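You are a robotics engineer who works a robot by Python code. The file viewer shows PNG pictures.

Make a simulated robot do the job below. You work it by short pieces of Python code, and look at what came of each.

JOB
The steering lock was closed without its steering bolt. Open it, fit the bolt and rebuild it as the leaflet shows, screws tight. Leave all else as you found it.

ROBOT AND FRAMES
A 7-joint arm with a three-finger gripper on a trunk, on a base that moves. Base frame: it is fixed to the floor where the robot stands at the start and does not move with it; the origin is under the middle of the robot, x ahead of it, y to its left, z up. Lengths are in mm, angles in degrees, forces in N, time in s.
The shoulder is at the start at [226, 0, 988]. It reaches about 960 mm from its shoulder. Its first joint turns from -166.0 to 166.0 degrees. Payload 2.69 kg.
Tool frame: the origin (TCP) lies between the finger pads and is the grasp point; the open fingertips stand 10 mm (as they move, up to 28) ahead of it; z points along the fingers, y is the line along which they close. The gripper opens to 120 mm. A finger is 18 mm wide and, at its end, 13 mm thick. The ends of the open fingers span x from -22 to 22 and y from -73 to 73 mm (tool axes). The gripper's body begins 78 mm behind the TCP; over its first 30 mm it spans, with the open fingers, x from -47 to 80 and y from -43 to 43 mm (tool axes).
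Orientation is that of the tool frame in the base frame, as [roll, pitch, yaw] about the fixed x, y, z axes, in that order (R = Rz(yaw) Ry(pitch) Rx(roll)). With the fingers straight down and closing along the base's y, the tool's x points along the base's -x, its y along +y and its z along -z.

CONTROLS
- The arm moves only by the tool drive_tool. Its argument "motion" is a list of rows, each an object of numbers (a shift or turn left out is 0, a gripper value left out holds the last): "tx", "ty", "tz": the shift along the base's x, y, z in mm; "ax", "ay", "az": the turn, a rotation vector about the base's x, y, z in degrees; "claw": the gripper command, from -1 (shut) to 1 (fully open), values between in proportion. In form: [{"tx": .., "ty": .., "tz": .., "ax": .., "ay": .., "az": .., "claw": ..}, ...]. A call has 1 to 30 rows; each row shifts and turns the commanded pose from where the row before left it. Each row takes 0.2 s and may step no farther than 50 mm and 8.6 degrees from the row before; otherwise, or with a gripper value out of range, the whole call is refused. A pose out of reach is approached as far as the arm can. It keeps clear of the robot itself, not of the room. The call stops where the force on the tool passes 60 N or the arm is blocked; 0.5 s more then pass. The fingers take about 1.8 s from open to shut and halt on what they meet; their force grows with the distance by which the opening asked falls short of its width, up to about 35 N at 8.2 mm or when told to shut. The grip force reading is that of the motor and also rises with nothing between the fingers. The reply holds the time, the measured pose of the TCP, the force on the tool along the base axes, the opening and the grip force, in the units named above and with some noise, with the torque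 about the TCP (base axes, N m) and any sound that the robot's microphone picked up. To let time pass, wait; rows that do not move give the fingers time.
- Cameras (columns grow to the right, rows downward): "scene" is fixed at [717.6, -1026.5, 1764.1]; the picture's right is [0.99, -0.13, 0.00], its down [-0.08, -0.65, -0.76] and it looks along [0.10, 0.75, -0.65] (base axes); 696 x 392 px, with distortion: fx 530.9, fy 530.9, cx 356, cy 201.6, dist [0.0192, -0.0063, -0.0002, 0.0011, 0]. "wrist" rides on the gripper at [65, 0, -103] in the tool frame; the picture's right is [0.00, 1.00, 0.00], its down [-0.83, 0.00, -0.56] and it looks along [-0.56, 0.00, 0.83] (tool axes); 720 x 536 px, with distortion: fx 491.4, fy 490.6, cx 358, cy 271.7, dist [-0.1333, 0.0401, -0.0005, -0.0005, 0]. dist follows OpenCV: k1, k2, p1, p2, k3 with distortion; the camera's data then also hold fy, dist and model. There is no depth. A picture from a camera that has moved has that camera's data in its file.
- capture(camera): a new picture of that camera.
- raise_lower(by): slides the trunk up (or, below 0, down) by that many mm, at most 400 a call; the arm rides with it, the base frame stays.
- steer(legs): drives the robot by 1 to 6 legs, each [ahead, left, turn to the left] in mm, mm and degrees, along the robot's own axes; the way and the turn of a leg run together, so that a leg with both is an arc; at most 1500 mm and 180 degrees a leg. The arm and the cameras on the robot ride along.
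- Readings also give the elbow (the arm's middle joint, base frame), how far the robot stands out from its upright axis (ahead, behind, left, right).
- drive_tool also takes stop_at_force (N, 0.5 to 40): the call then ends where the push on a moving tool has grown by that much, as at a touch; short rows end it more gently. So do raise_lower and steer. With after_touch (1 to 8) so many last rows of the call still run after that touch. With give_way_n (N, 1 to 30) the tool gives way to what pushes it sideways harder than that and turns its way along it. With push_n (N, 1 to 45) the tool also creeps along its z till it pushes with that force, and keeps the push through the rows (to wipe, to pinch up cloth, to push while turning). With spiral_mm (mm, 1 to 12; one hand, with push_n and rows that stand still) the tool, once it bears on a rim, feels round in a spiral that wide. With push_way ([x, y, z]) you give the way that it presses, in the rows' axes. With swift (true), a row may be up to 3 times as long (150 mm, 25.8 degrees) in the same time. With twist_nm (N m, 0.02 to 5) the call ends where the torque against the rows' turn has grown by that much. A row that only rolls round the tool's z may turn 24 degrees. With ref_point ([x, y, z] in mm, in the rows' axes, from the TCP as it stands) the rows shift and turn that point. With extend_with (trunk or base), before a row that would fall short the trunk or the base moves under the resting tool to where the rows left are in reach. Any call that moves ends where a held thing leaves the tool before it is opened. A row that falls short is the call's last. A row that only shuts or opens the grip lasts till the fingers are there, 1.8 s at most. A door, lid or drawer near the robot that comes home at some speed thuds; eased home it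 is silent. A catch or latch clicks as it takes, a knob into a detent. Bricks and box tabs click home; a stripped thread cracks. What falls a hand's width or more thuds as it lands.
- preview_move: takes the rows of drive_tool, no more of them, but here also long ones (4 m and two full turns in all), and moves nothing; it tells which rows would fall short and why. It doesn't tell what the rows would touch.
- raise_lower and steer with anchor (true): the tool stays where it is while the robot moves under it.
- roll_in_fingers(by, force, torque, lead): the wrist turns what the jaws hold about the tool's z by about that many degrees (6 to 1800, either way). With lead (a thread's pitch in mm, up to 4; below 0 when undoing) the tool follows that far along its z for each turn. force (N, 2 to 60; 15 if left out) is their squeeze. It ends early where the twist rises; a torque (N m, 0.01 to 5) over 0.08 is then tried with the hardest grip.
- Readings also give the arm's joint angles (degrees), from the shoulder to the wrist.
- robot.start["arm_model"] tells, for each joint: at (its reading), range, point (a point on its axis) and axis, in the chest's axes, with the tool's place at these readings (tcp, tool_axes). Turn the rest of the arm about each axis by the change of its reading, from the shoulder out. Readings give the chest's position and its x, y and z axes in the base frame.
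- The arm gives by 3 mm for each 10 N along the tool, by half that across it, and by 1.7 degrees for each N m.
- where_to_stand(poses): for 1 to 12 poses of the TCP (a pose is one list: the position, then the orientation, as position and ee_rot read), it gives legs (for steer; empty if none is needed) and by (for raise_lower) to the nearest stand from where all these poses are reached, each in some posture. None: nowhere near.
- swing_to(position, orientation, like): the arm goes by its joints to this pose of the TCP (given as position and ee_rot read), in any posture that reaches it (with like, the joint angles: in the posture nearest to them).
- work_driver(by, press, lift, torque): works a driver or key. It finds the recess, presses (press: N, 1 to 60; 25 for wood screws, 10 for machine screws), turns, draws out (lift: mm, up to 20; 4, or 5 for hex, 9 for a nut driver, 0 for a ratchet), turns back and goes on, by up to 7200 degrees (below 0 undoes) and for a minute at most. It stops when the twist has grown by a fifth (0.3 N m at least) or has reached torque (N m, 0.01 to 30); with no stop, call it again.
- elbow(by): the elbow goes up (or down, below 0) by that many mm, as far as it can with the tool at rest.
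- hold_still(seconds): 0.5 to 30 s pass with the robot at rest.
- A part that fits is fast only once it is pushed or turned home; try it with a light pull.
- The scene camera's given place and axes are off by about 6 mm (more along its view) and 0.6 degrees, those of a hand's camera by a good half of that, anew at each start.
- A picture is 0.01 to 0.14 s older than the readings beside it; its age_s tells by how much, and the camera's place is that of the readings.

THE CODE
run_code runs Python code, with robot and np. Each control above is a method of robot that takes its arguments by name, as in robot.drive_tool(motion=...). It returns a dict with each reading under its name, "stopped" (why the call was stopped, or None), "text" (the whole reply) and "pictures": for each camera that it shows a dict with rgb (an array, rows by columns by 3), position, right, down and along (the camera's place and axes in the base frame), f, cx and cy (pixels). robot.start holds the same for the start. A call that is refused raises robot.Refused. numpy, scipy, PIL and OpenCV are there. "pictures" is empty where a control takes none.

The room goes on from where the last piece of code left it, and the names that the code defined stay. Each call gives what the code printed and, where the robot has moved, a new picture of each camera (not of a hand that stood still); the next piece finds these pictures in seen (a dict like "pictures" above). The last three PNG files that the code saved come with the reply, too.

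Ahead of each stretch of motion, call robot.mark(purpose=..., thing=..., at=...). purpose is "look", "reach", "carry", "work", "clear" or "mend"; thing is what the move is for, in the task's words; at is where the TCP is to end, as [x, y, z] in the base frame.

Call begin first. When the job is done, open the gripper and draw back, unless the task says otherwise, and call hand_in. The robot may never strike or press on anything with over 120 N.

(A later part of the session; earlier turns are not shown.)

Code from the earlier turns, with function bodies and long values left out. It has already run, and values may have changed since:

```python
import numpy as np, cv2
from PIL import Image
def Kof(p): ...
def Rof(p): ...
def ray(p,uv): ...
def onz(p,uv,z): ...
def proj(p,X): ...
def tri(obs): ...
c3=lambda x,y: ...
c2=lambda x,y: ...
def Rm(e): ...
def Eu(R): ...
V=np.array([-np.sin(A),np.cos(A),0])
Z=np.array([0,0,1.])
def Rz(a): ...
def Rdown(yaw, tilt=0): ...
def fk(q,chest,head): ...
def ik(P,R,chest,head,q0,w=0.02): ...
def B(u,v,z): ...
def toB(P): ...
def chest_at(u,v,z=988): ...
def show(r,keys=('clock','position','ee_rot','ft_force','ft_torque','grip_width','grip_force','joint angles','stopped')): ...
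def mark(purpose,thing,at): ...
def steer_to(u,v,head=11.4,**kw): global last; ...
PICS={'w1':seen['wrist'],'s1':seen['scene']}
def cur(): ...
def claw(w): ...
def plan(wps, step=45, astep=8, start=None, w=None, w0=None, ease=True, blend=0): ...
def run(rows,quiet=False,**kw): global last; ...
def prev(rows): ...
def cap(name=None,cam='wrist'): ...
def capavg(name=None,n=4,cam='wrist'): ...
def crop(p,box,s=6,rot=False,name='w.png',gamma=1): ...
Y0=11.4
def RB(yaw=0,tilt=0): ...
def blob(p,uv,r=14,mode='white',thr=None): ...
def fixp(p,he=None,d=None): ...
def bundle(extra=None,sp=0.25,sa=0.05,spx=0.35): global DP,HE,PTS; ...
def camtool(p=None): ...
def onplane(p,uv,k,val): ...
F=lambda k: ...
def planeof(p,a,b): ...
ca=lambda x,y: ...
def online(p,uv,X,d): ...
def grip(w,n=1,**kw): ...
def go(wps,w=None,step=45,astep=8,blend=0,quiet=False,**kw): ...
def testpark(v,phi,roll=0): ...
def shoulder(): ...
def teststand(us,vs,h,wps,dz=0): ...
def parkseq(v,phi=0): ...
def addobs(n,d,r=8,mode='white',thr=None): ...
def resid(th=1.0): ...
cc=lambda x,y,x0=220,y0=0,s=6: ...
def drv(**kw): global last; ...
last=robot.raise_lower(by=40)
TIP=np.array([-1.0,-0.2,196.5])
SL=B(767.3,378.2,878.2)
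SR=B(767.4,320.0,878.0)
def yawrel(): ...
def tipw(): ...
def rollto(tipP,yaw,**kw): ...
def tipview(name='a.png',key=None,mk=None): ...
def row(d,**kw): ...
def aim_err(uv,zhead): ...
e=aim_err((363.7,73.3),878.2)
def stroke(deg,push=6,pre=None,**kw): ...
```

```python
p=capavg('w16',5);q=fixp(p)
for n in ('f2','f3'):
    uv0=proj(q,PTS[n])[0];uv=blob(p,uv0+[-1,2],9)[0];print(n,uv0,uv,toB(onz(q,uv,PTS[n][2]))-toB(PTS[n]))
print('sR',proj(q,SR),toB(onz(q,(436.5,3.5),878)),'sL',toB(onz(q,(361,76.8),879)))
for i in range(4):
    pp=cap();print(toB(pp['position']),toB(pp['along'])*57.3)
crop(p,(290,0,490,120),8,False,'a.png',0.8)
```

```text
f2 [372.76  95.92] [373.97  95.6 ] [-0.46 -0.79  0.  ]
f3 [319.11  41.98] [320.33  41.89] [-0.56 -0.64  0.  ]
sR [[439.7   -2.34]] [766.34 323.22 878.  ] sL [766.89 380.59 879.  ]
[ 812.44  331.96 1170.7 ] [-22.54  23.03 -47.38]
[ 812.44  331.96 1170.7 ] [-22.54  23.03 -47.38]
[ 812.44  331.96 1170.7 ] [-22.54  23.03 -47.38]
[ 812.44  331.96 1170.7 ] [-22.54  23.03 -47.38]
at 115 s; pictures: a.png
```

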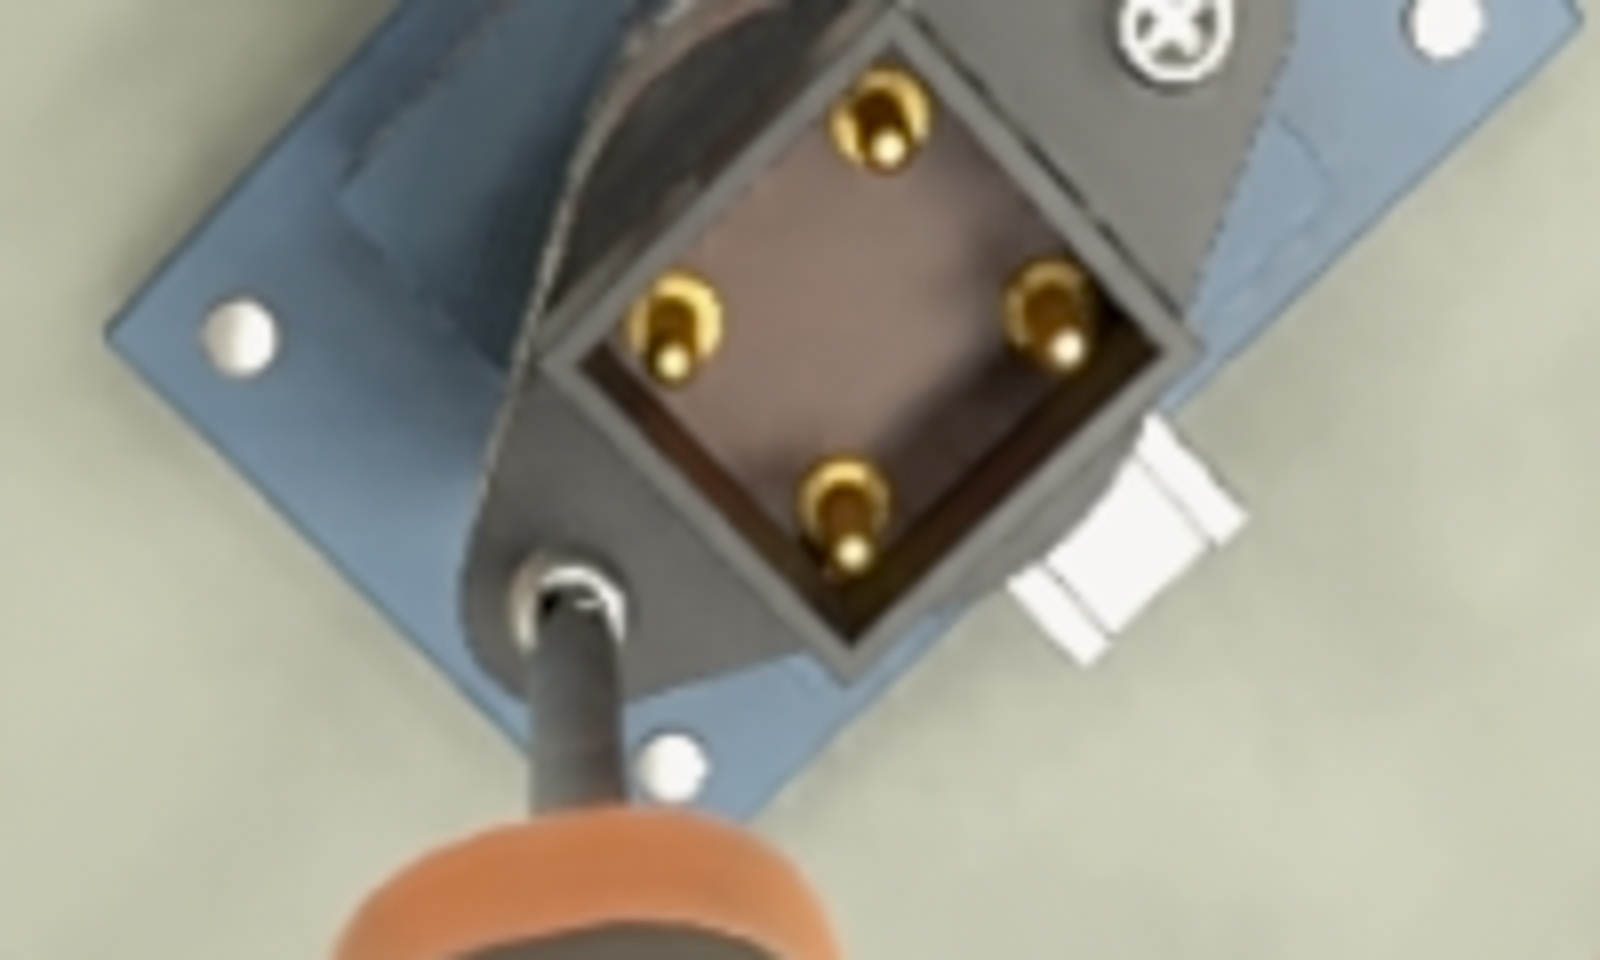

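```python
from scipy.ndimage import map_coordinates
def find_head(p,X,rr=5):
    q=fixp(p);uv0=proj(q,X)[0];g=p['rgb'].astype(float).min(2);R=Rof(q)
    a=np.radians(np.arange(-120,121,10));ex=np.array([R[0,1],R[1,1],0]);ex/=-np.linalg.norm(ex);ey=np.array([R[0,0],R[1,0],0])
    ring=lambda r:proj(q,X+r*(np.cos(a)[:,None]*ex+np.sin(a)[:,None]*ey))-uv0
    r1,r2,r0=ring(3.3),ring(4.7),ring(2.2);best=(-1e9,None)
    for dx in np.arange(-rr*1.8,rr*1.8,.25):
        for dy in np.arange(-rr*1.8,rr*1.8,.25):
            c=uv0+[dx,dy];S=lambda r:map_coordinates(g,[c[1]+r[:,1],c[0]+r[:,0]],order=1).mean()
            s=S(r1)-.7*S(r2)-.3*S(r0)
            if s>best[0]:best=(s,c)
    return best[1],best[0]
def backstroke(deg,up=10,side=np.zeros(3)):
    n=int(np.ceil(abs(deg)/23.5))
    return run([dict(tz=up*.7),row(side+Z*up*.3)]+[dict(az=deg/n)]*n)
def look_head(X,name='a.png'):
    p=capavg('tmp',2);uv,s=find_head(p,X);Xs=onz(fixp(p),uv,X[2]);e=aim_err(uv,X[2])
    print('head',uv,round(s),toB(Xs),'aim err',toB(e));return tipview(name,mk=Xs),e,s
TIP=np.array([-0.6,-0.2,194.0])
backstroke(-274)
im,e,s=look_head(SL+Z*0.5)
```

```text
B [ 769.39  380.02 1077.7 ] clock: 118.2 | position: [679.1, 524.6, 1077.7] | ee_rot: [-179.6, 0.3, 52.3] | ft_force: [0.1, -0.3, -1.0] | ft_torque: [-0.01, -0.02, 0.0] | grip_width: 32.8 | grip_force: 34.9 | joint angles: [-17.4, 111.8, 65.2, 97.0, -116.3, -110.5, 124.6] | stopped: None
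    ["joints allow a turn about the tool's z of: [50.0, -300.0]"]
head [363.46  76.06] 77 [767.45 379.14 878.7 ] aim err [ 0.83 -1.5  -0.01]
at 118 s; pictures: scene, wrist, a.png
```

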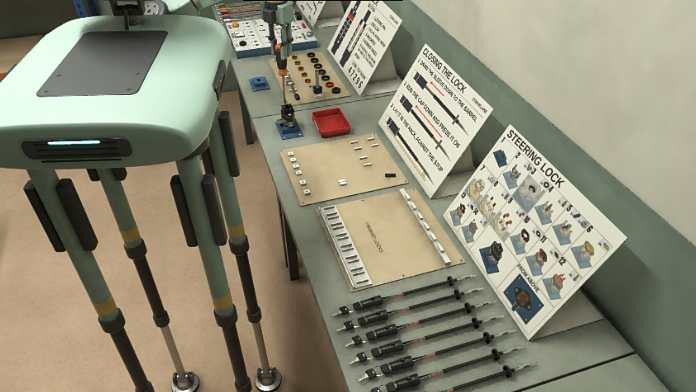

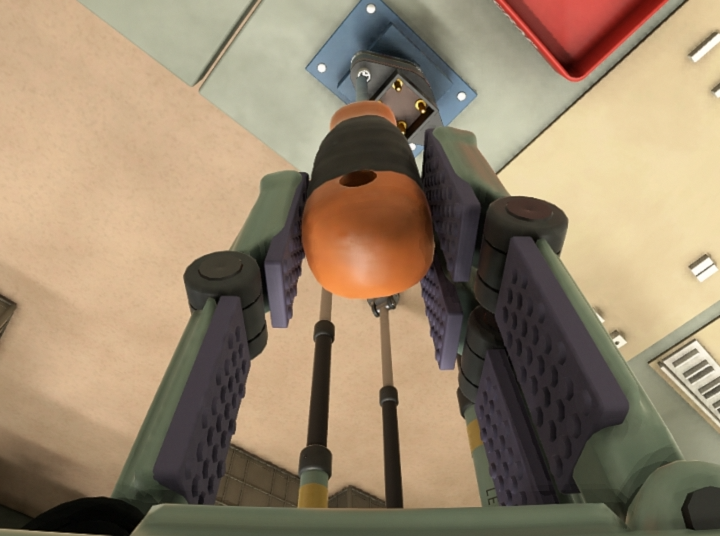

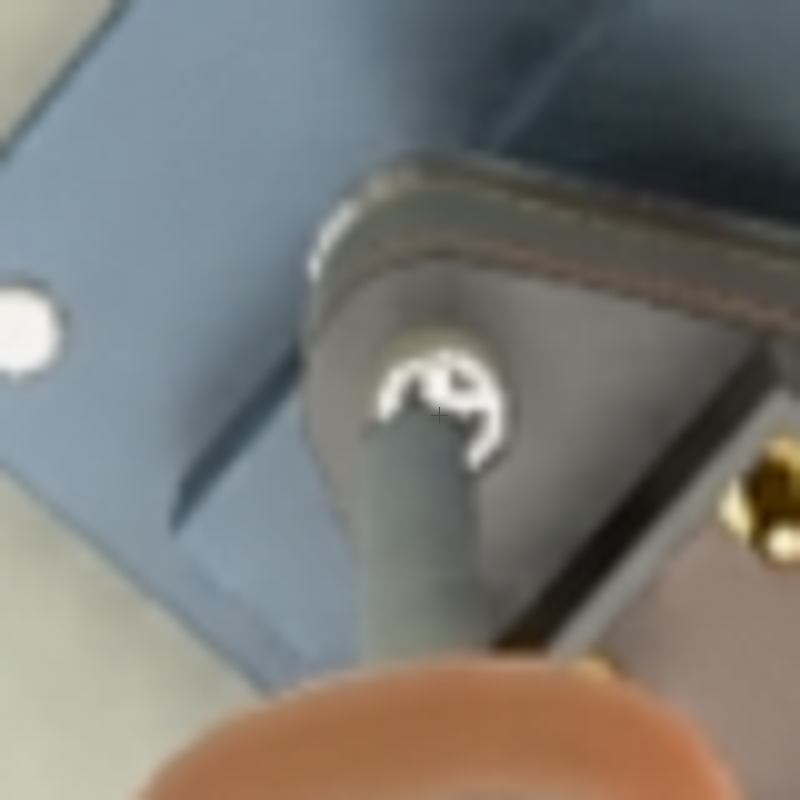

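```python
def montage(ims,name='a.png',w=400):
    ims=[i.resize((w,int(w*i.size[1]/i.size[0]))) for i in ims];n=len(ims);c=min(n,4);h=ims[0].size[1]
    M=Image.new('RGB',(c*w,((n-1)//c+1)*h))
    for i,im in enumerate(ims): M.paste(im,((i%c)*w,(i//c)*h))
    M.save(name)
def engage_stroke(e,zeng,deg,push=4,**kw):
    dz=zeng-cur()[0][2];n=int(np.ceil(abs(deg)/23))
    r=run([row(e+Z*dz*.4),dict(tz=dz*.6),dict()]+[dict(az=deg/n)]*n,push_n=push,quiet=True,**kw)
    print('stroke end',toB(r['position']),round(yawrel()),r['ft_force'],r['ft_torque'],r['ee_rot'][:2],r['stopped']);return r
def back(deg,up=9,side=np.zeros(3)):
    n=int(np.ceil(abs(deg)/23.5));return run([dict(tz=up*.75),row(side+Z*up*.25)]+[dict(az=deg/n)]*n,quiet=True)
ims=[];zeng=1069.5;zh=878.7
for i in range(2):
    r=engage_stroke(e,zeng,274);ims.append(tipview(None));zeng=r['position'][2]
    back(-274);zh+=0.5
    im,e,s=look_head(np.r_[SL[:2],zh],None);ims.append(im)
    if s<35 or np.linalg.norm(e)>3.5: break
montage(ims)
```

```text
stroke end [ 768.86  378.39 1070.1 ] 135 [-1.0, -0.3, 3.1] [-0.06, 0.16, -0.04] [-180.0, 0.6] None
head [360.54  75.19] 88 [766.66 378.03 879.2 ] aim err [-0.09  0.01  0.  ]
stroke end [ 767.68  377.61 1071.2 ] 135 [-0.7, 0.3, 3.7] [0.01, 0.19, -0.02] [-179.8, 0.6] None
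head [360.42  74.39] 74 [767.51 378.19 879.7 ] aim err [ 0.31  0.47 -0.  ]
at 133 s; pictures: scene, wrist, a.png
```

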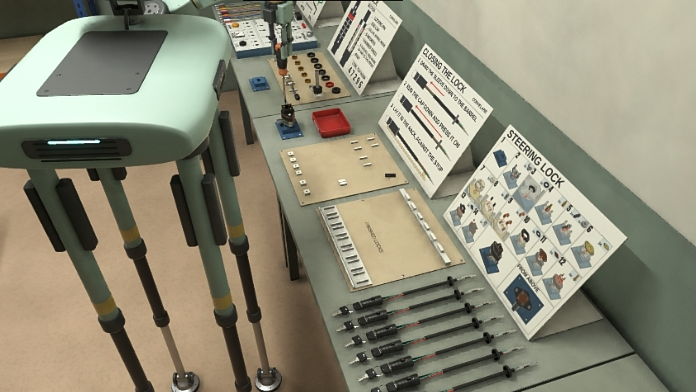

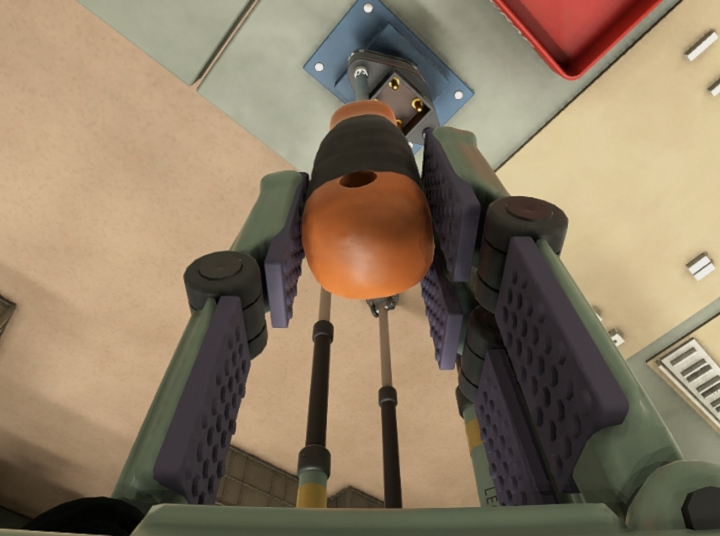

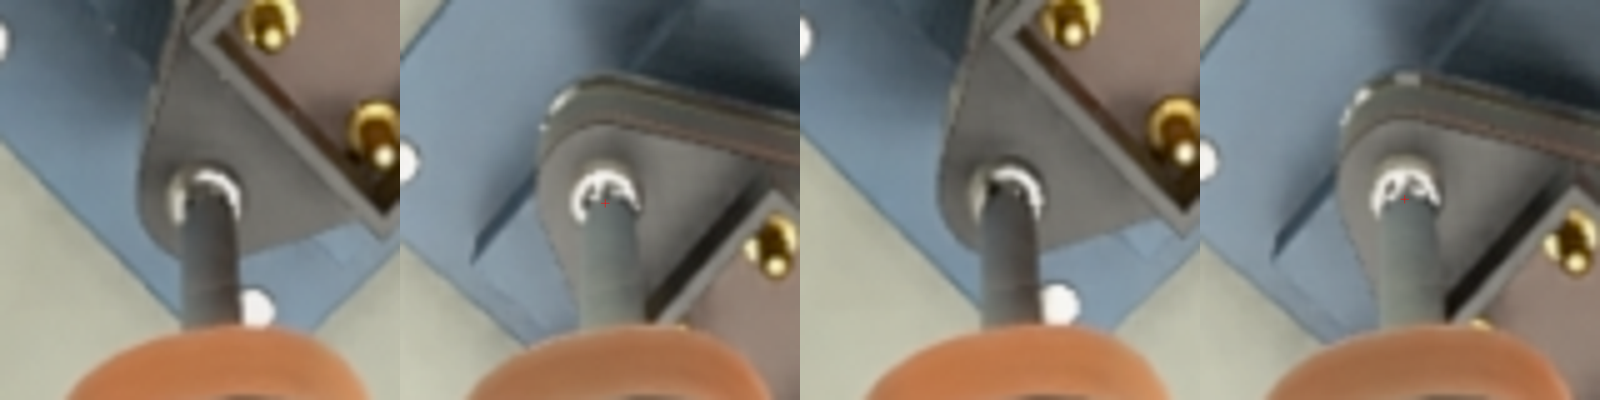

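```python
ims=[]
for i in range(3):
    z0=zeng
    r=engage_stroke(e,zeng,274);ims.append(tipview(None));zeng=r['position'][2]
    if zeng-z0<0.1: break
    if i==2: break
    back(-274);zh+=zeng-z0
    im,e,s=look_head(np.r_[SL[:2],zh],None);ims.append(im)
    if s<35 or np.linalg.norm(e)>3.5: break
montage(ims)
```

```text
stroke end [ 770.47  378.27 1071.2 ] 135 [-0.5, -0.1, 2.2] [0.0, 0.19, 0.02] [179.9, 0.8] None
at 136 s; pictures: scene, wrist, a.png
```

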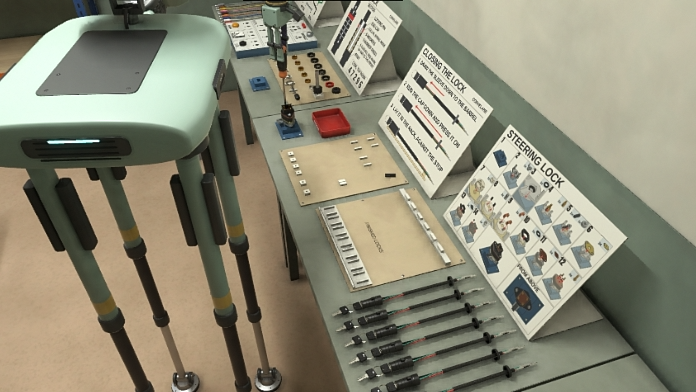

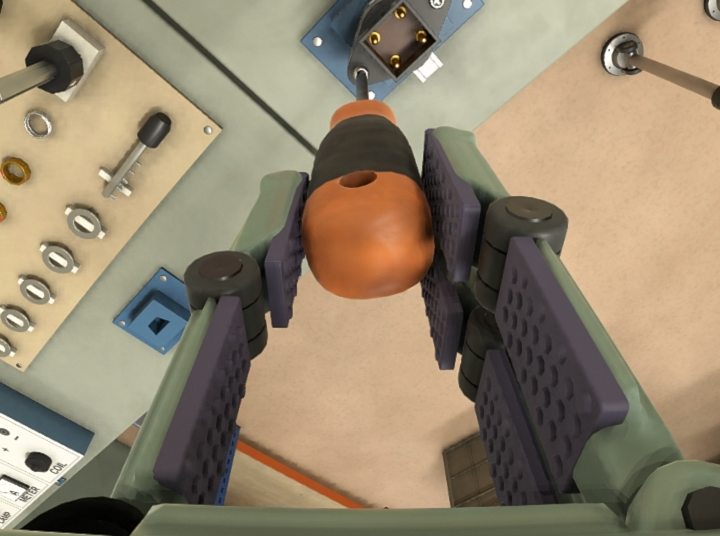

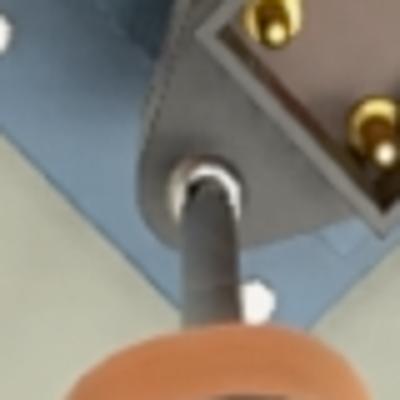

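```python
a=crop(PICS['L1'],(280,375,430,536),8,True,'a.png',0.9)
b=crop(PICS['L1'],(140,375,290,536),8,True,'b.png',0.7)
c=crop(PICS['L2'],(440,220,595,400),8,True,'c.png',0.7)
```

```text
at 136 s; pictures: a.png, b.png, c.png
```

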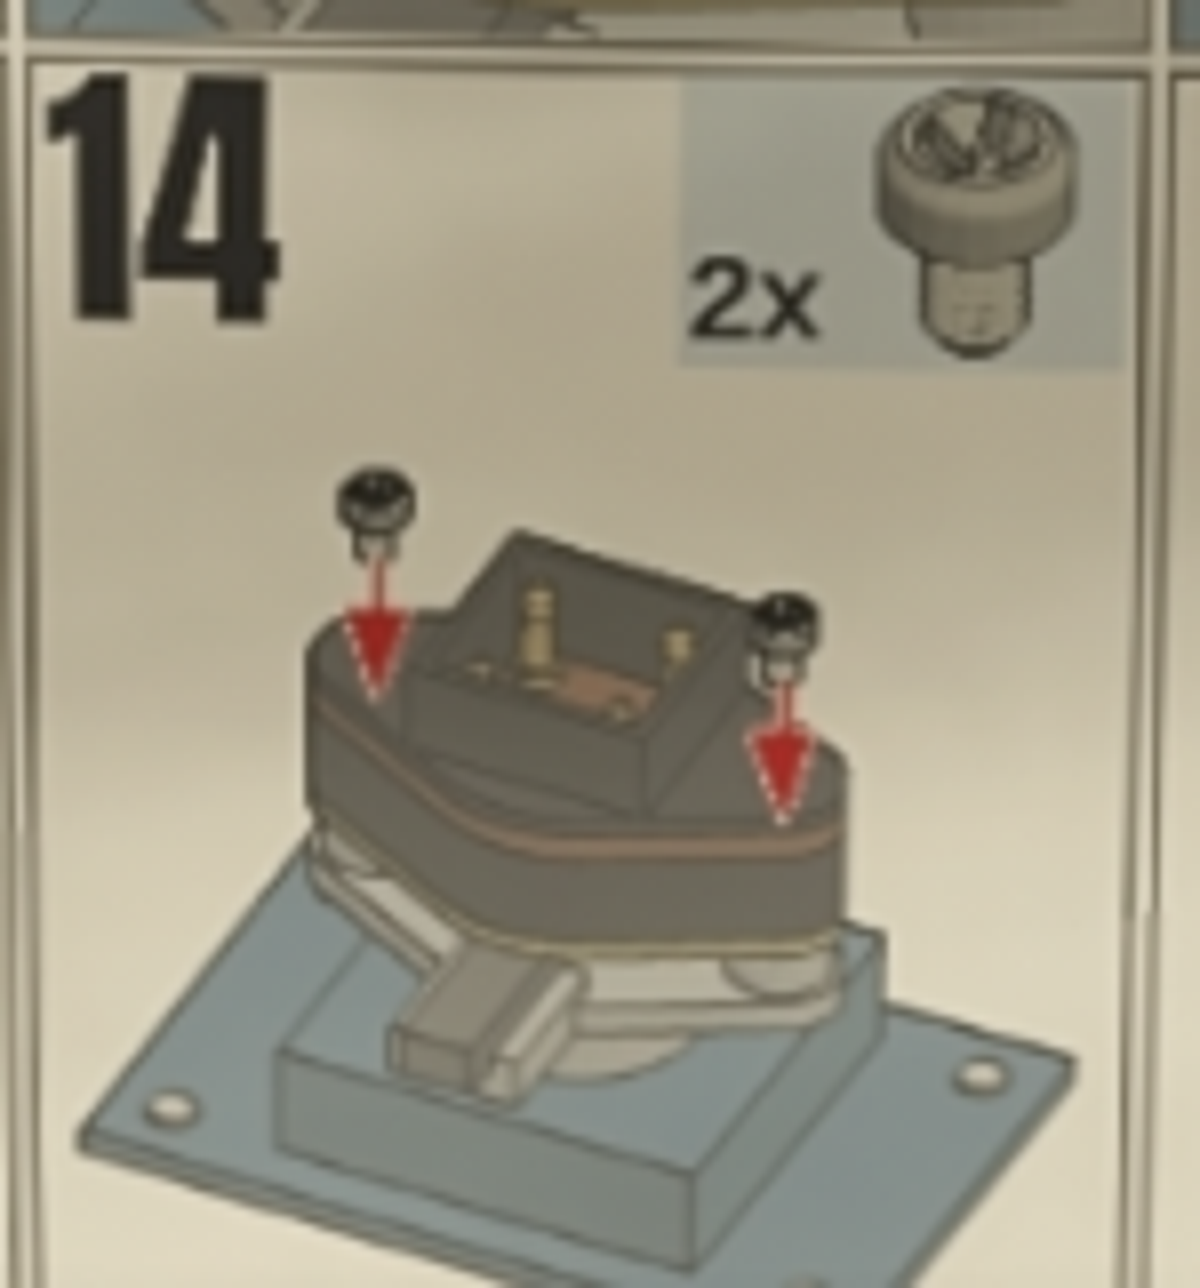

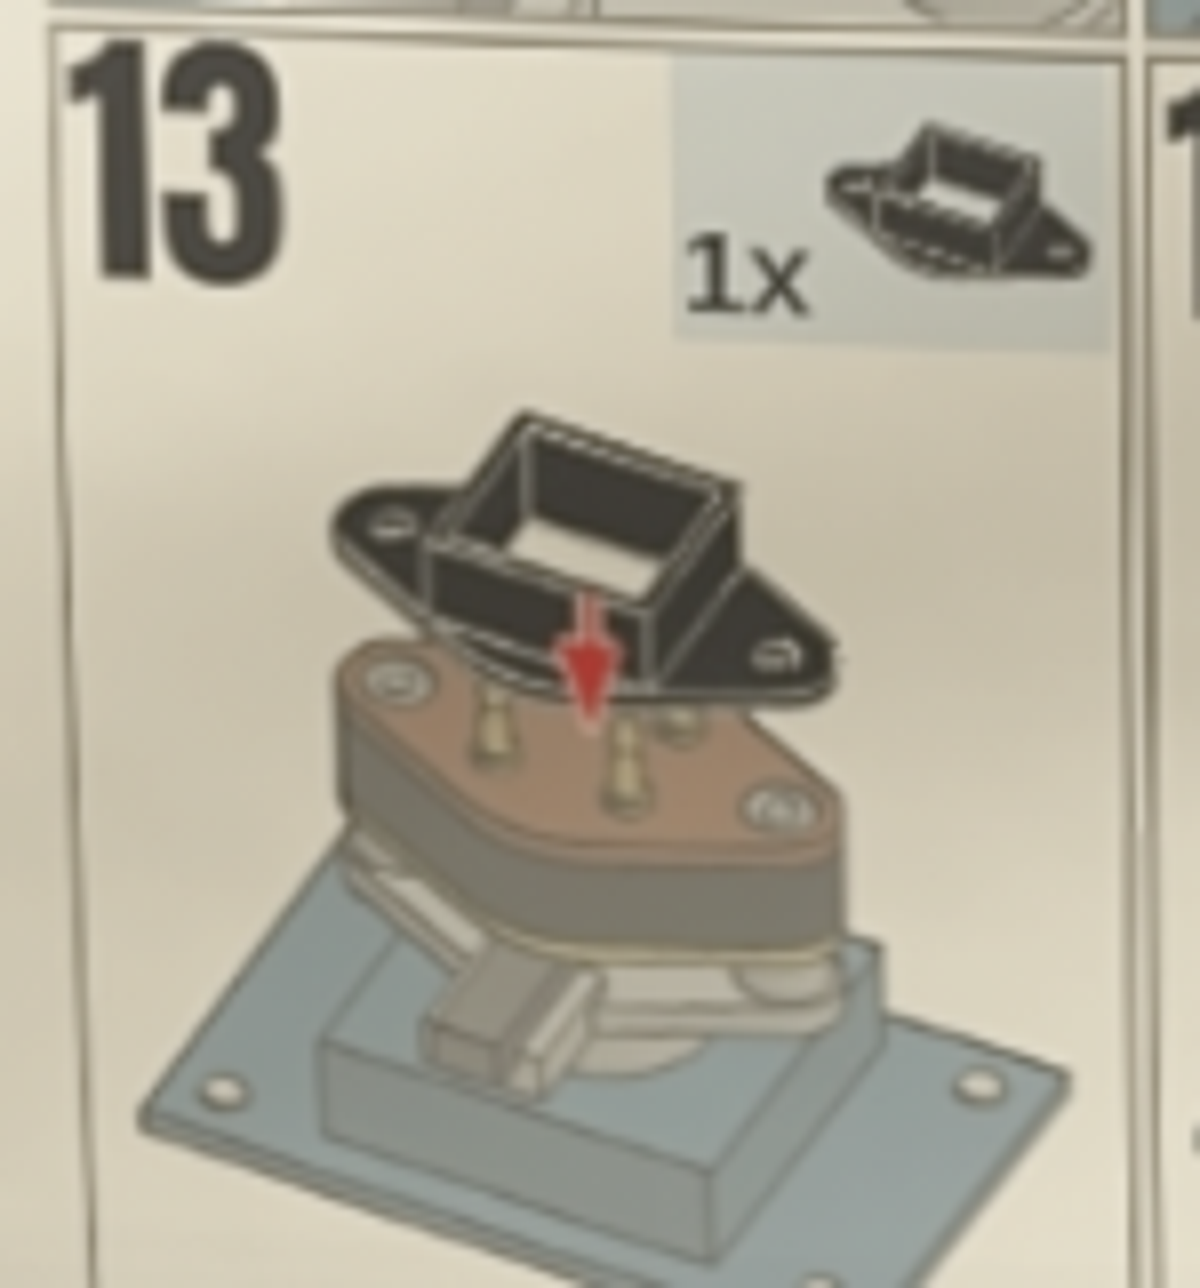

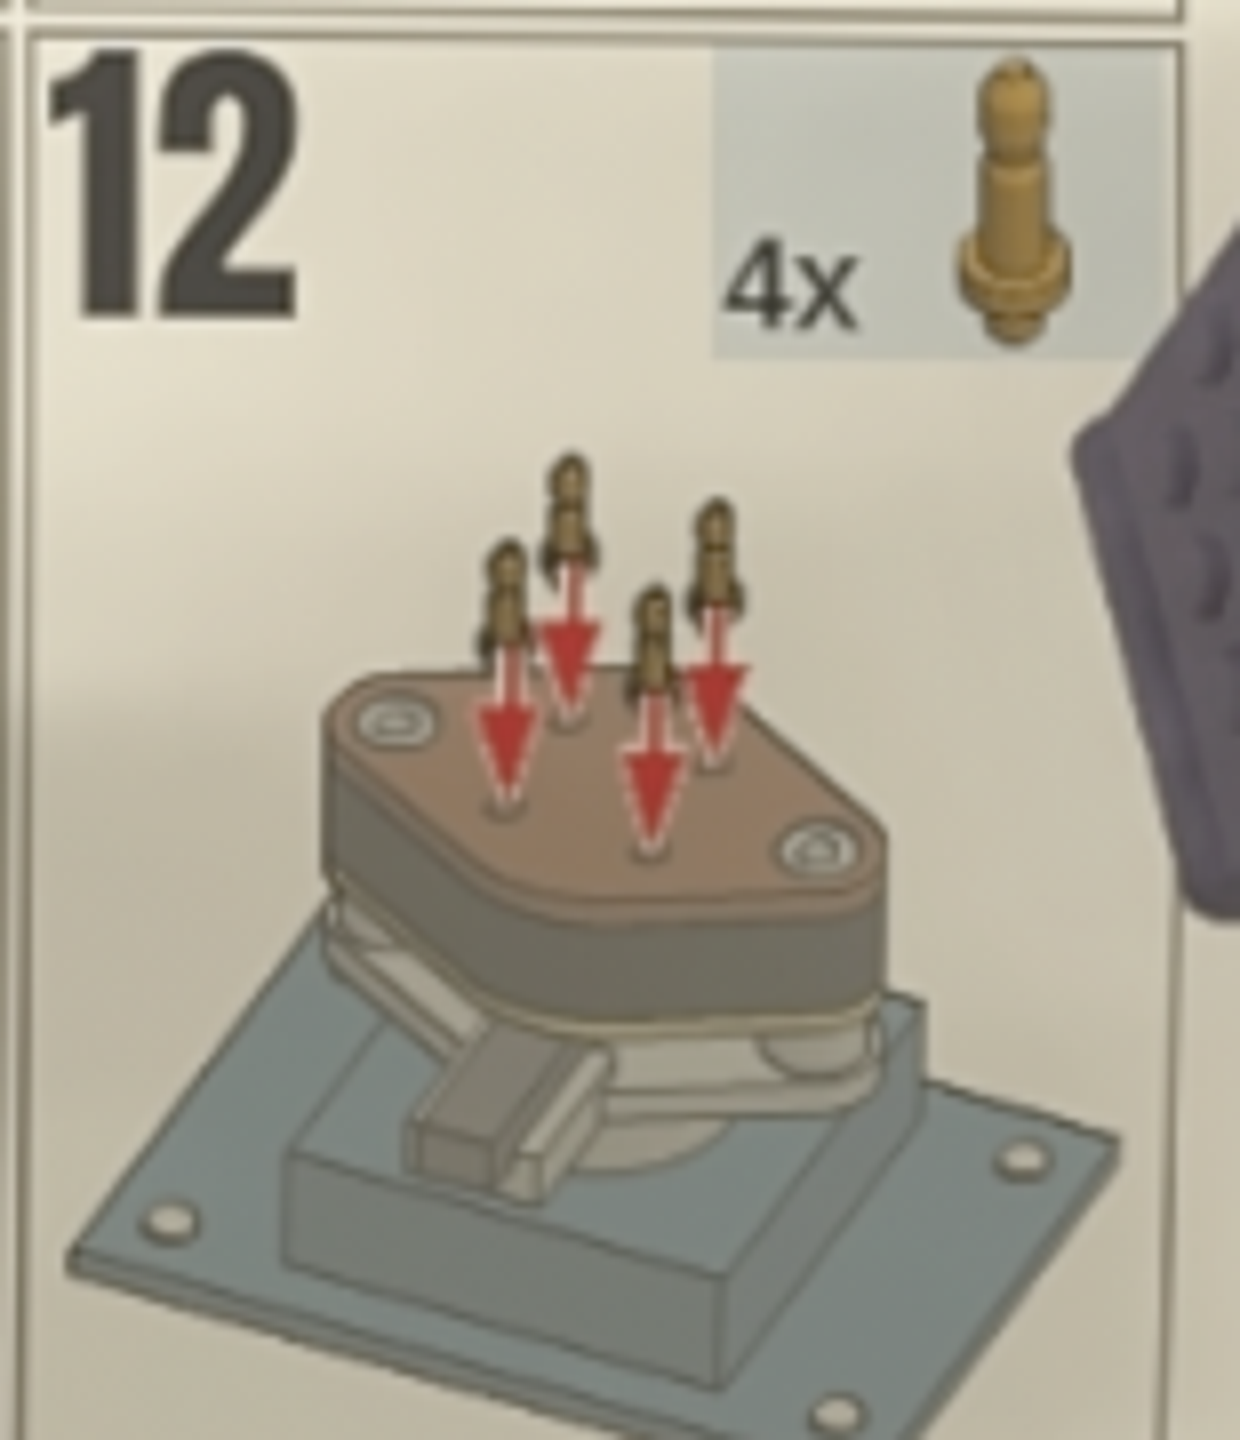

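```python
def neck_row(p):
    c=p['rgb'][88:112,358:368].astype(float).mean(1);o=c[:,0]-c[:,2];t=(o[:4].mean()+o[-6:].mean())/2
    i=np.argmax(o>t);return 88+i-1+(t-o[i-1])/(o[i]-o[i-1])
print([round(neck_row(PICS[k]),2) for k in('w13','w14','w15','w16')],neck_row(cap()))
N15=neck_row(PICS['w15'])
def look_head(X,name='a.png'):
    p=capavg('tmp',2);TIP[0]=-0.6+(N15-neck_row(p))*1.15
    uv,s=find_head(p,X);Xs=onz(fixp(p),uv,X[2]);e=aim_err(uv,X[2])
    print('   head',uv,round(s),toB(Xs),'aim err',toB(e),'tipx',round(TIP[0],2));return tipview(name,mk=Xs),e,s
ims=[]
for i in range(3):
    back(-274);zh=878.2+zeng-1068.7
    im,e,s=look_head(np.r_[SL[:2],zh],None);ims.append(im)
    if s<35 or np.linalg.norm(e)>4: break
    r=engage_stroke(e,zeng,274);ims.append(tipview(None));zeng=r['position'][2]
montage(ims)
```

```text
[np.float64(98.38), np.float64(98.31), np.float64(101.09), np.float64(100.68)] 99.53509507829978
   head [361.6   74.61] 91 [767.68 379.34 880.7 ] aim err [-0.62 -1.27  0.  ] tipx 1.26
stroke end [ 767.86  377.98 1072.3 ] 135 [-0.6, 0.1, 3.0] [0.14, 0.06, -0.01] [-180.0, 0.5] None
   head [360.72  71.63] 92 [767.53 378.6  881.8 ] aim err [ 1.    0.86 -0.01] tipx 0.45
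stroke end [ 768.76  377.39 1073.1 ] 135 [-0.4, 0.5, 4.0] [0.06, 0.14, -0.06] [-179.7, 0.5] None
   head [360.57  73.99] 80 [768.5  379.06 882.6 ] aim err [-0.69 -0.51  0.  ] tipx 1.22
stroke end [ 768.82  378.71 1074.1 ] 135 [-0.1, -0.1, 3.9] [0.08, 0.17, -0.01] [180.0, 0.6] None
at 158 s; pictures: scene, wrist, a.png
```

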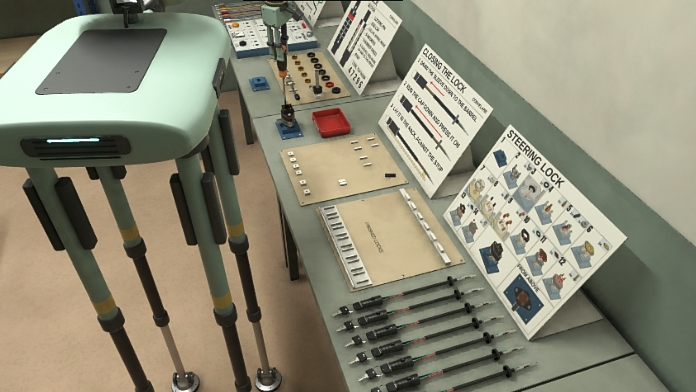

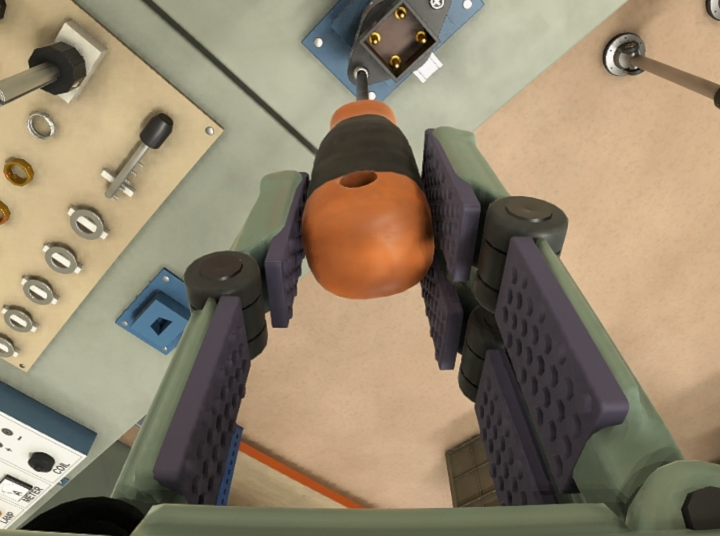

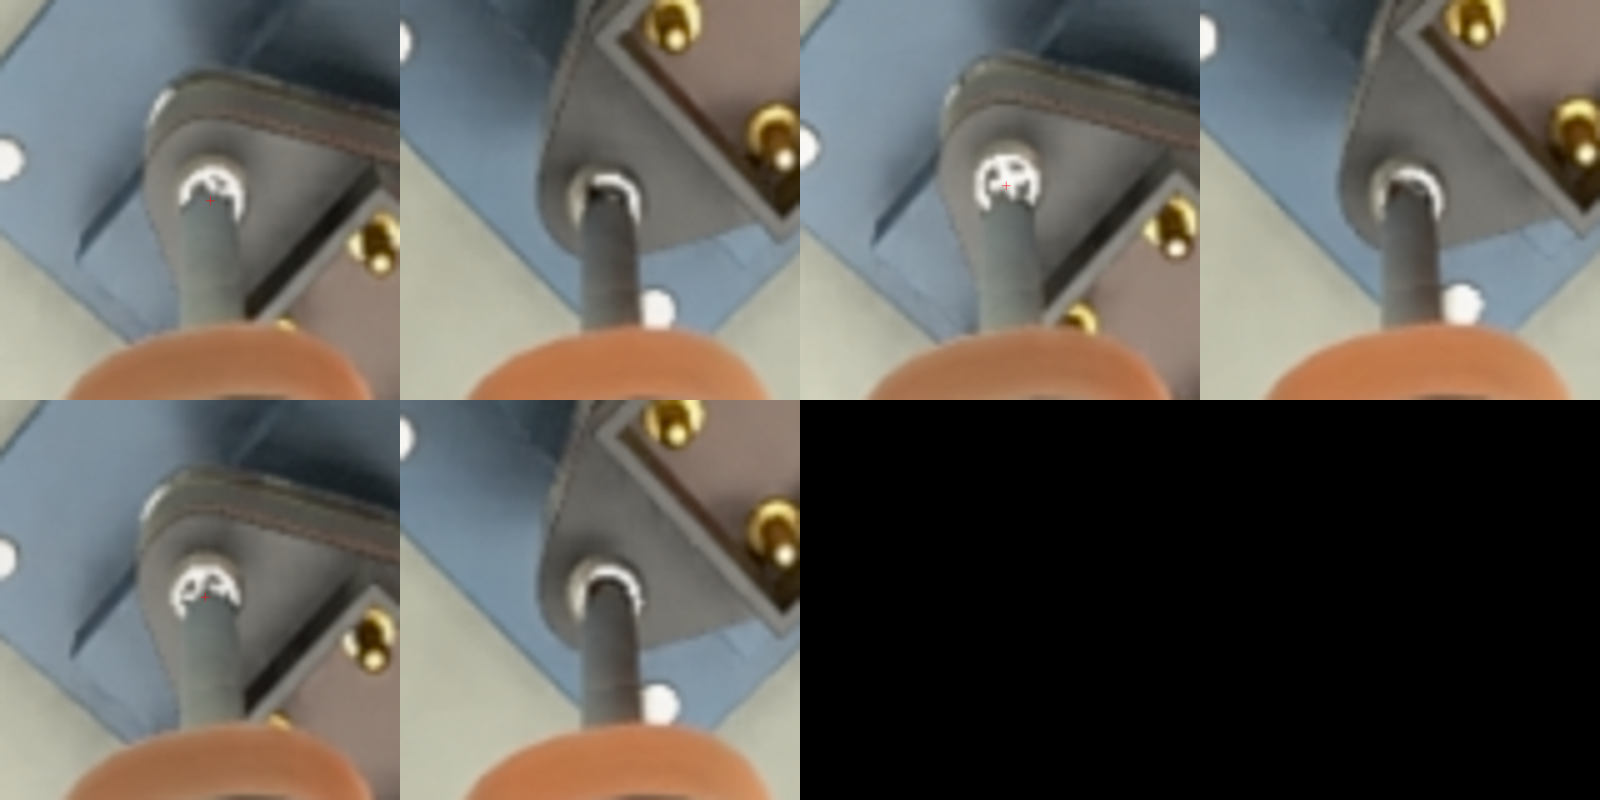

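```python
def cycle(S,z0,deg=274,push=4):
    global zeng
    back(-deg);zh=878.2+zeng-z0
    im,e,s=look_head(np.r_[S[:2],zh],None);ims.append(im)
    if s<35 or np.linalg.norm(e)>4: return False
    r=engage_stroke(e,zeng,deg,push);ims.append(tipview(None));zeng=r['position'][2]
    if 'sound' in r['text'] or 'heard' in r['text']: print(r['text'])
    return True
ims=[];cycle(SL,1068.7);montage(ims,w=700);show(last)
crop(cap(None,'scene'),(268,90,312,140),24,False,'b.png',0.7)
```

```text
head [361.77  73.04] 87 [766.03 379.85 883.6 ] aim err [ 0.34 -0.54 -0.  ] tipx 1.2
stroke end [ 768.33  376.26 1073.4 ] 135 [-0.7, 0.2, 2.2] [0.08, 0.11, -0.02] [-179.7, 0.3] None
B [ 768.33  376.26 1073.4 ] clock: 164.6 | position: [678.8, 520.7, 1073.4] | ee_rot: [-179.7, 0.3, -33.5] | ft_force: [-0.7, 0.2, 2.2] | ft_torque: [0.08, 0.11, -0.02] | grip_width: 32.8 | grip_force: 34.8 | joint angles: [-23.6, 125.0, 75.4, 99.0, -126.6, -96.6, -142.6] | stopped: None
    ["joints allow a turn about the tool's z of: [320.0, -30.0]"]
at 165 s; pictures: scene, wrist, a.png, b.png
```

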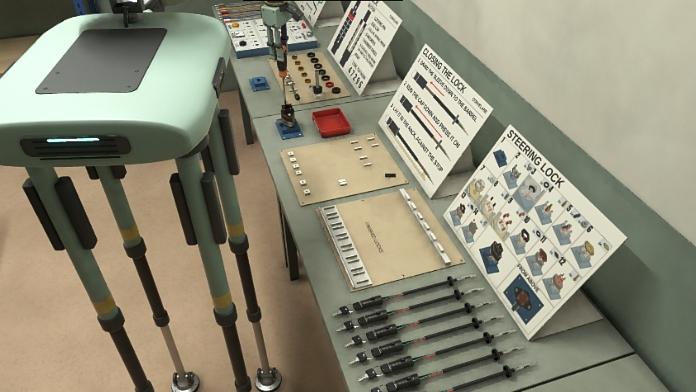

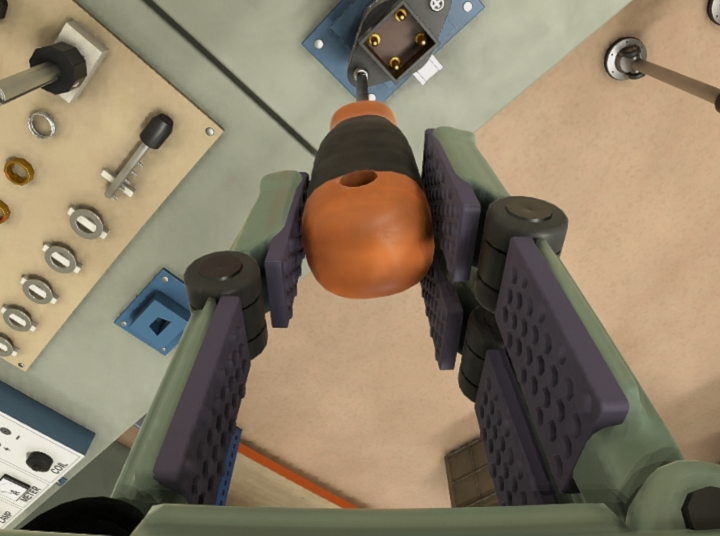

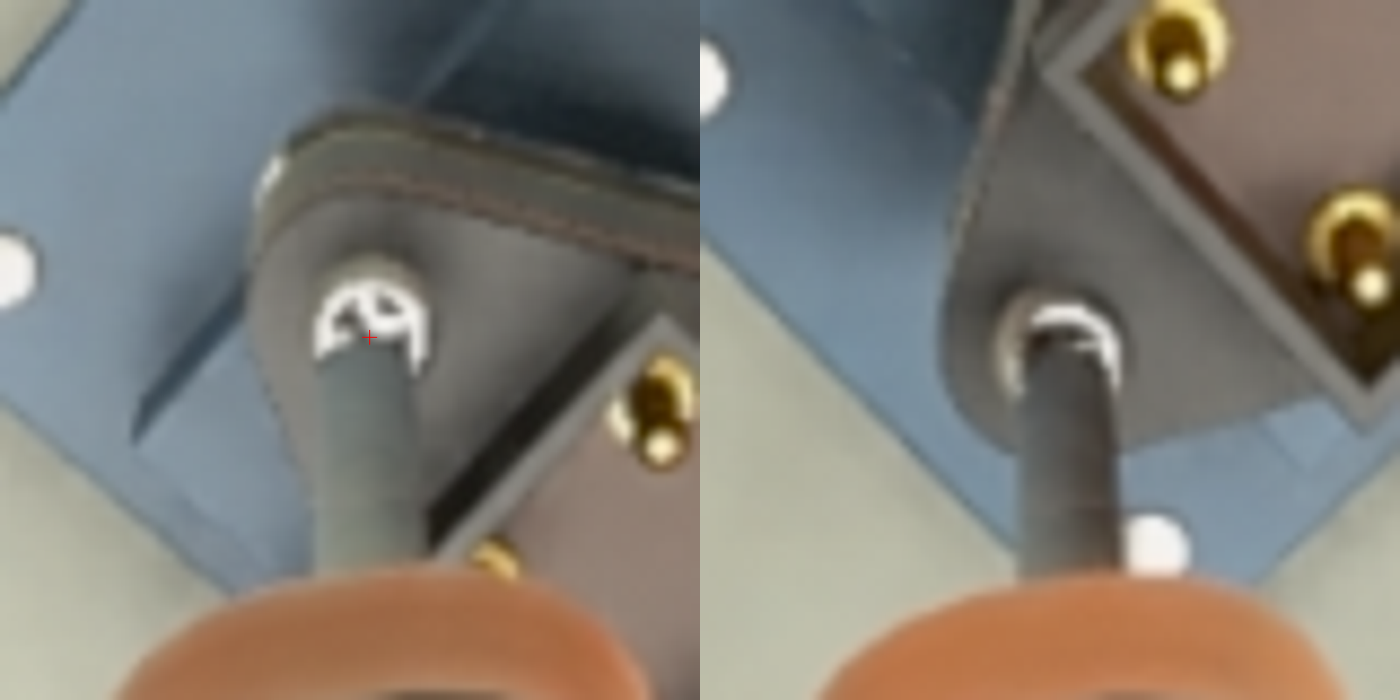

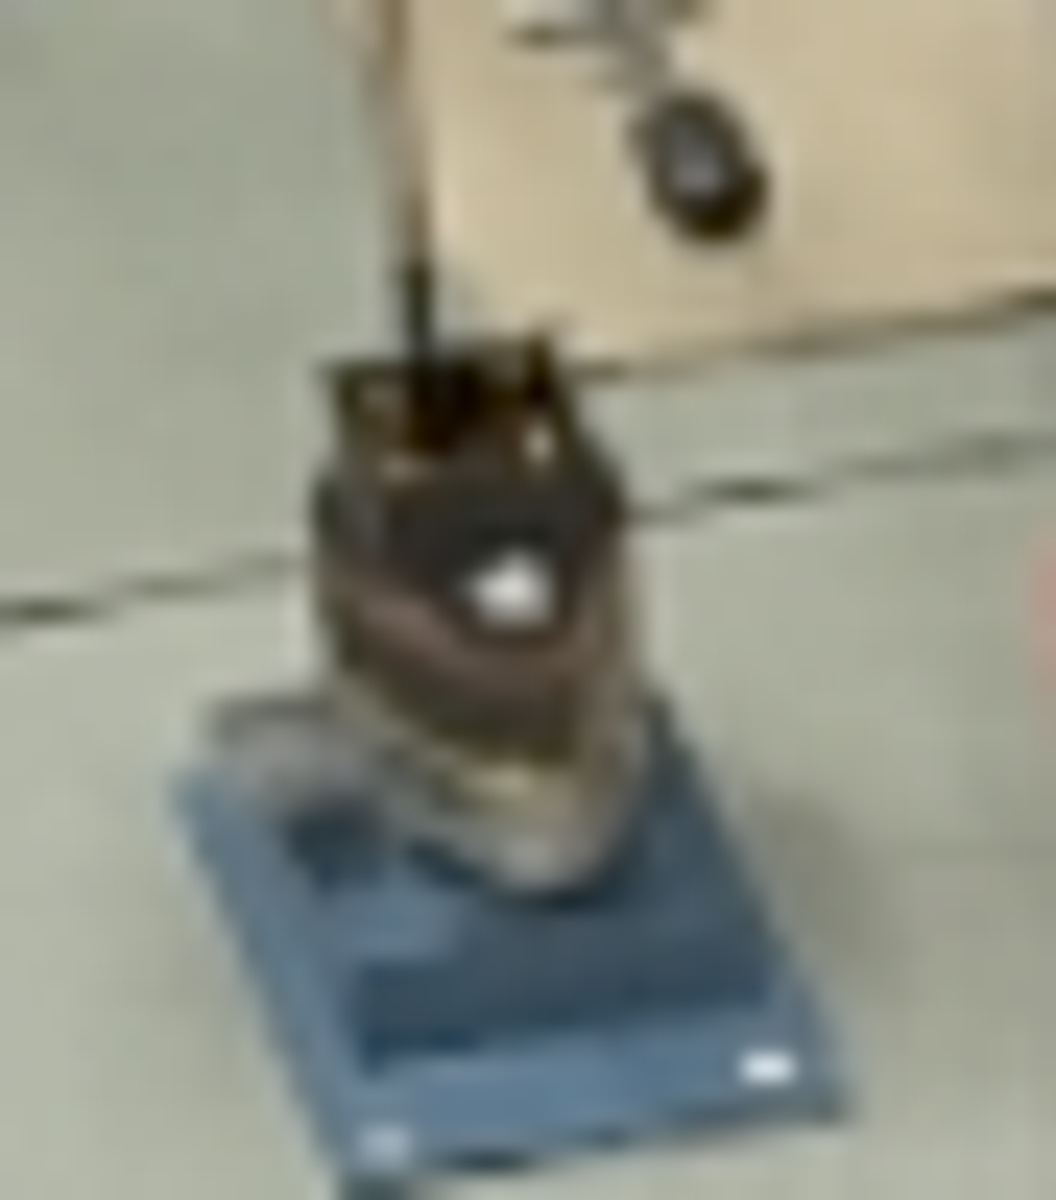

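```python
ims=[];cycle(SL,1068.7);montage(ims,w=700);show(last)
```

```text
head [360.59  72.01] 87 [767.69 377.55 882.9 ] aim err [ 0.72  0.7  -0.  ] tipx 0.37
stroke end [ 769.27  378.92 1073.7 ] 135 [-0.8, -0.7, 3.6] [-0.03, 0.15, 0.03] [-180.0, 0.5] None
B [ 769.27  378.92 1073.7 ] clock: 171.7 | position: [679.2, 523.5, 1073.7] | ee_rot: [-180.0, 0.5, -33.6] | ft_force: [-0.8, -0.7, 3.6] | ft_torque: [-0.03, 0.15, 0.03] | grip_width: 32.4 | grip_force: 34.8 | joint angles: [-23.3, 125.1, 75.9, 98.7, -126.7, -96.7, -142.2] | stopped: None
    ["joints allow a turn about the tool's z of: [320.0, -30.0]"]
at 172 s; pictures: scene, wrist, a.png
```

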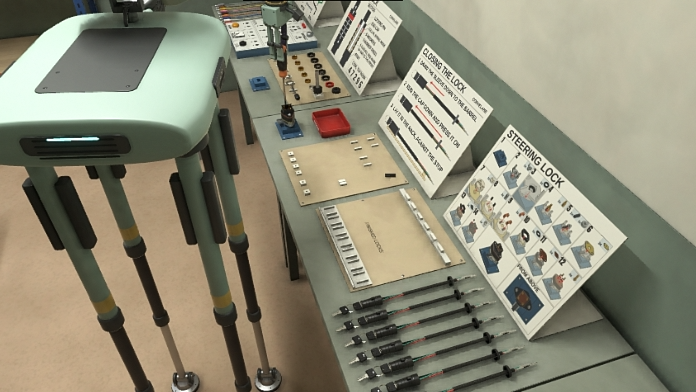

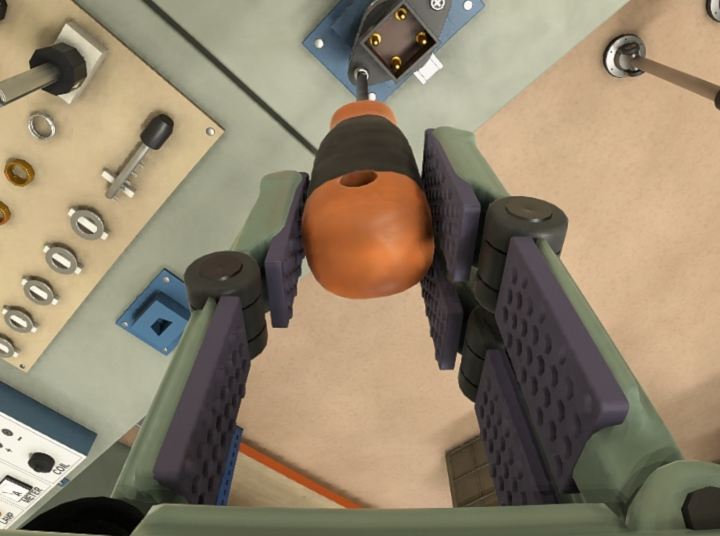

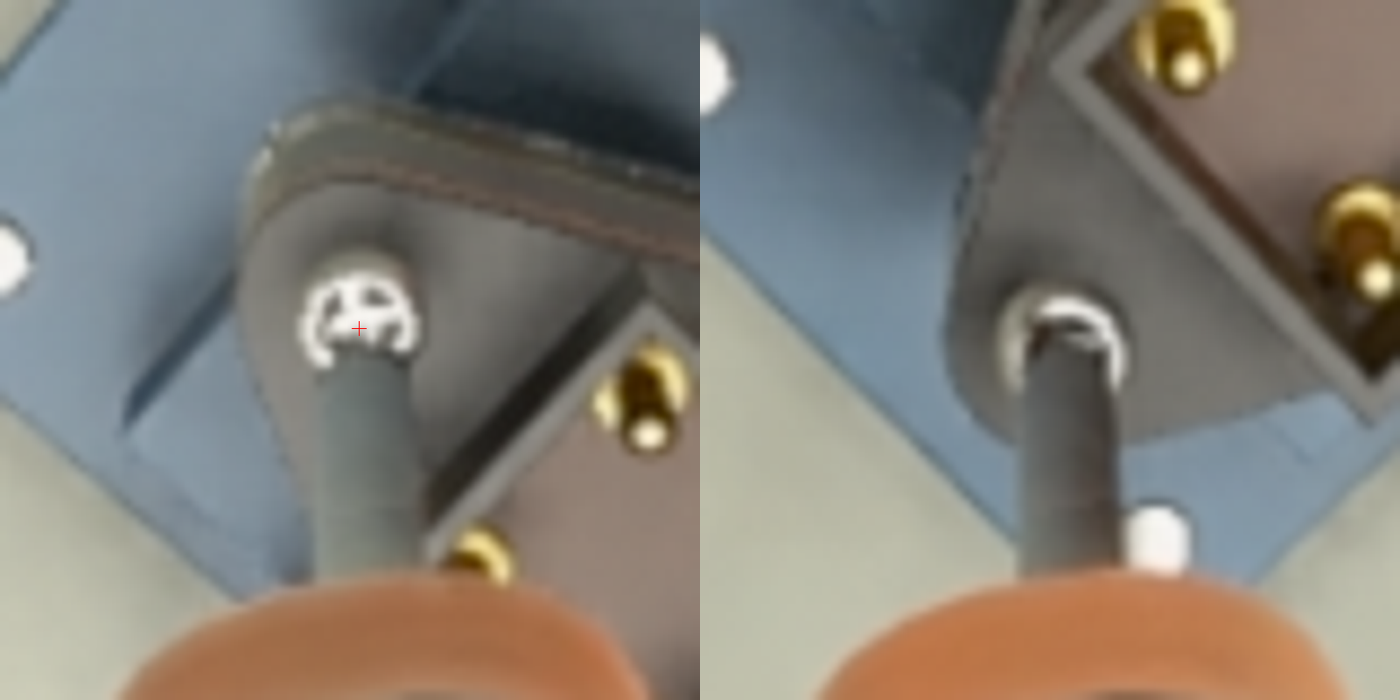

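```python
mark('reach','right screw',SR+Z*200)
P0=cur()[0];P1=SR+Z*7-RB(-102)@TIP
wps=[(P0+Z*12,RB(135)),(P0+Z*24-V*4,RB(100)),(P0+Z*25-V*25,RB(30)),(P1+Z*19+V*5,RB(-45)),(P1,RB(-102))]
run(plan(wps,step=14,astep=22),swift=True)
im,e,s=look_head(SR)
```

```text
B [ 767.71  317.52 1076.7 ] clock: 174.7 | position: [689.8, 463.0, 1076.7] | ee_rot: [-179.6, -0.1, 89.2] | ft_force: [0.5, -0.1, -1.2] | ft_torque: [0.02, 0.0, -0.01] | grip_width: 32.4 | grip_force: 35.2 | joint angles: [-15.4, 111.8, 62.8, 104.6, -119.4, -108.8, 77.5] | stopped: None
    ["joints allow a turn about the tool's z of: [90.0, -250.0]"]
   head [360.66  72.6 ] 89 [766.14 320.56 878.  ] aim err [0.08 0.44 0.  ] tipx 0.69
at 175 s; pictures: scene, wrist, a.png
```

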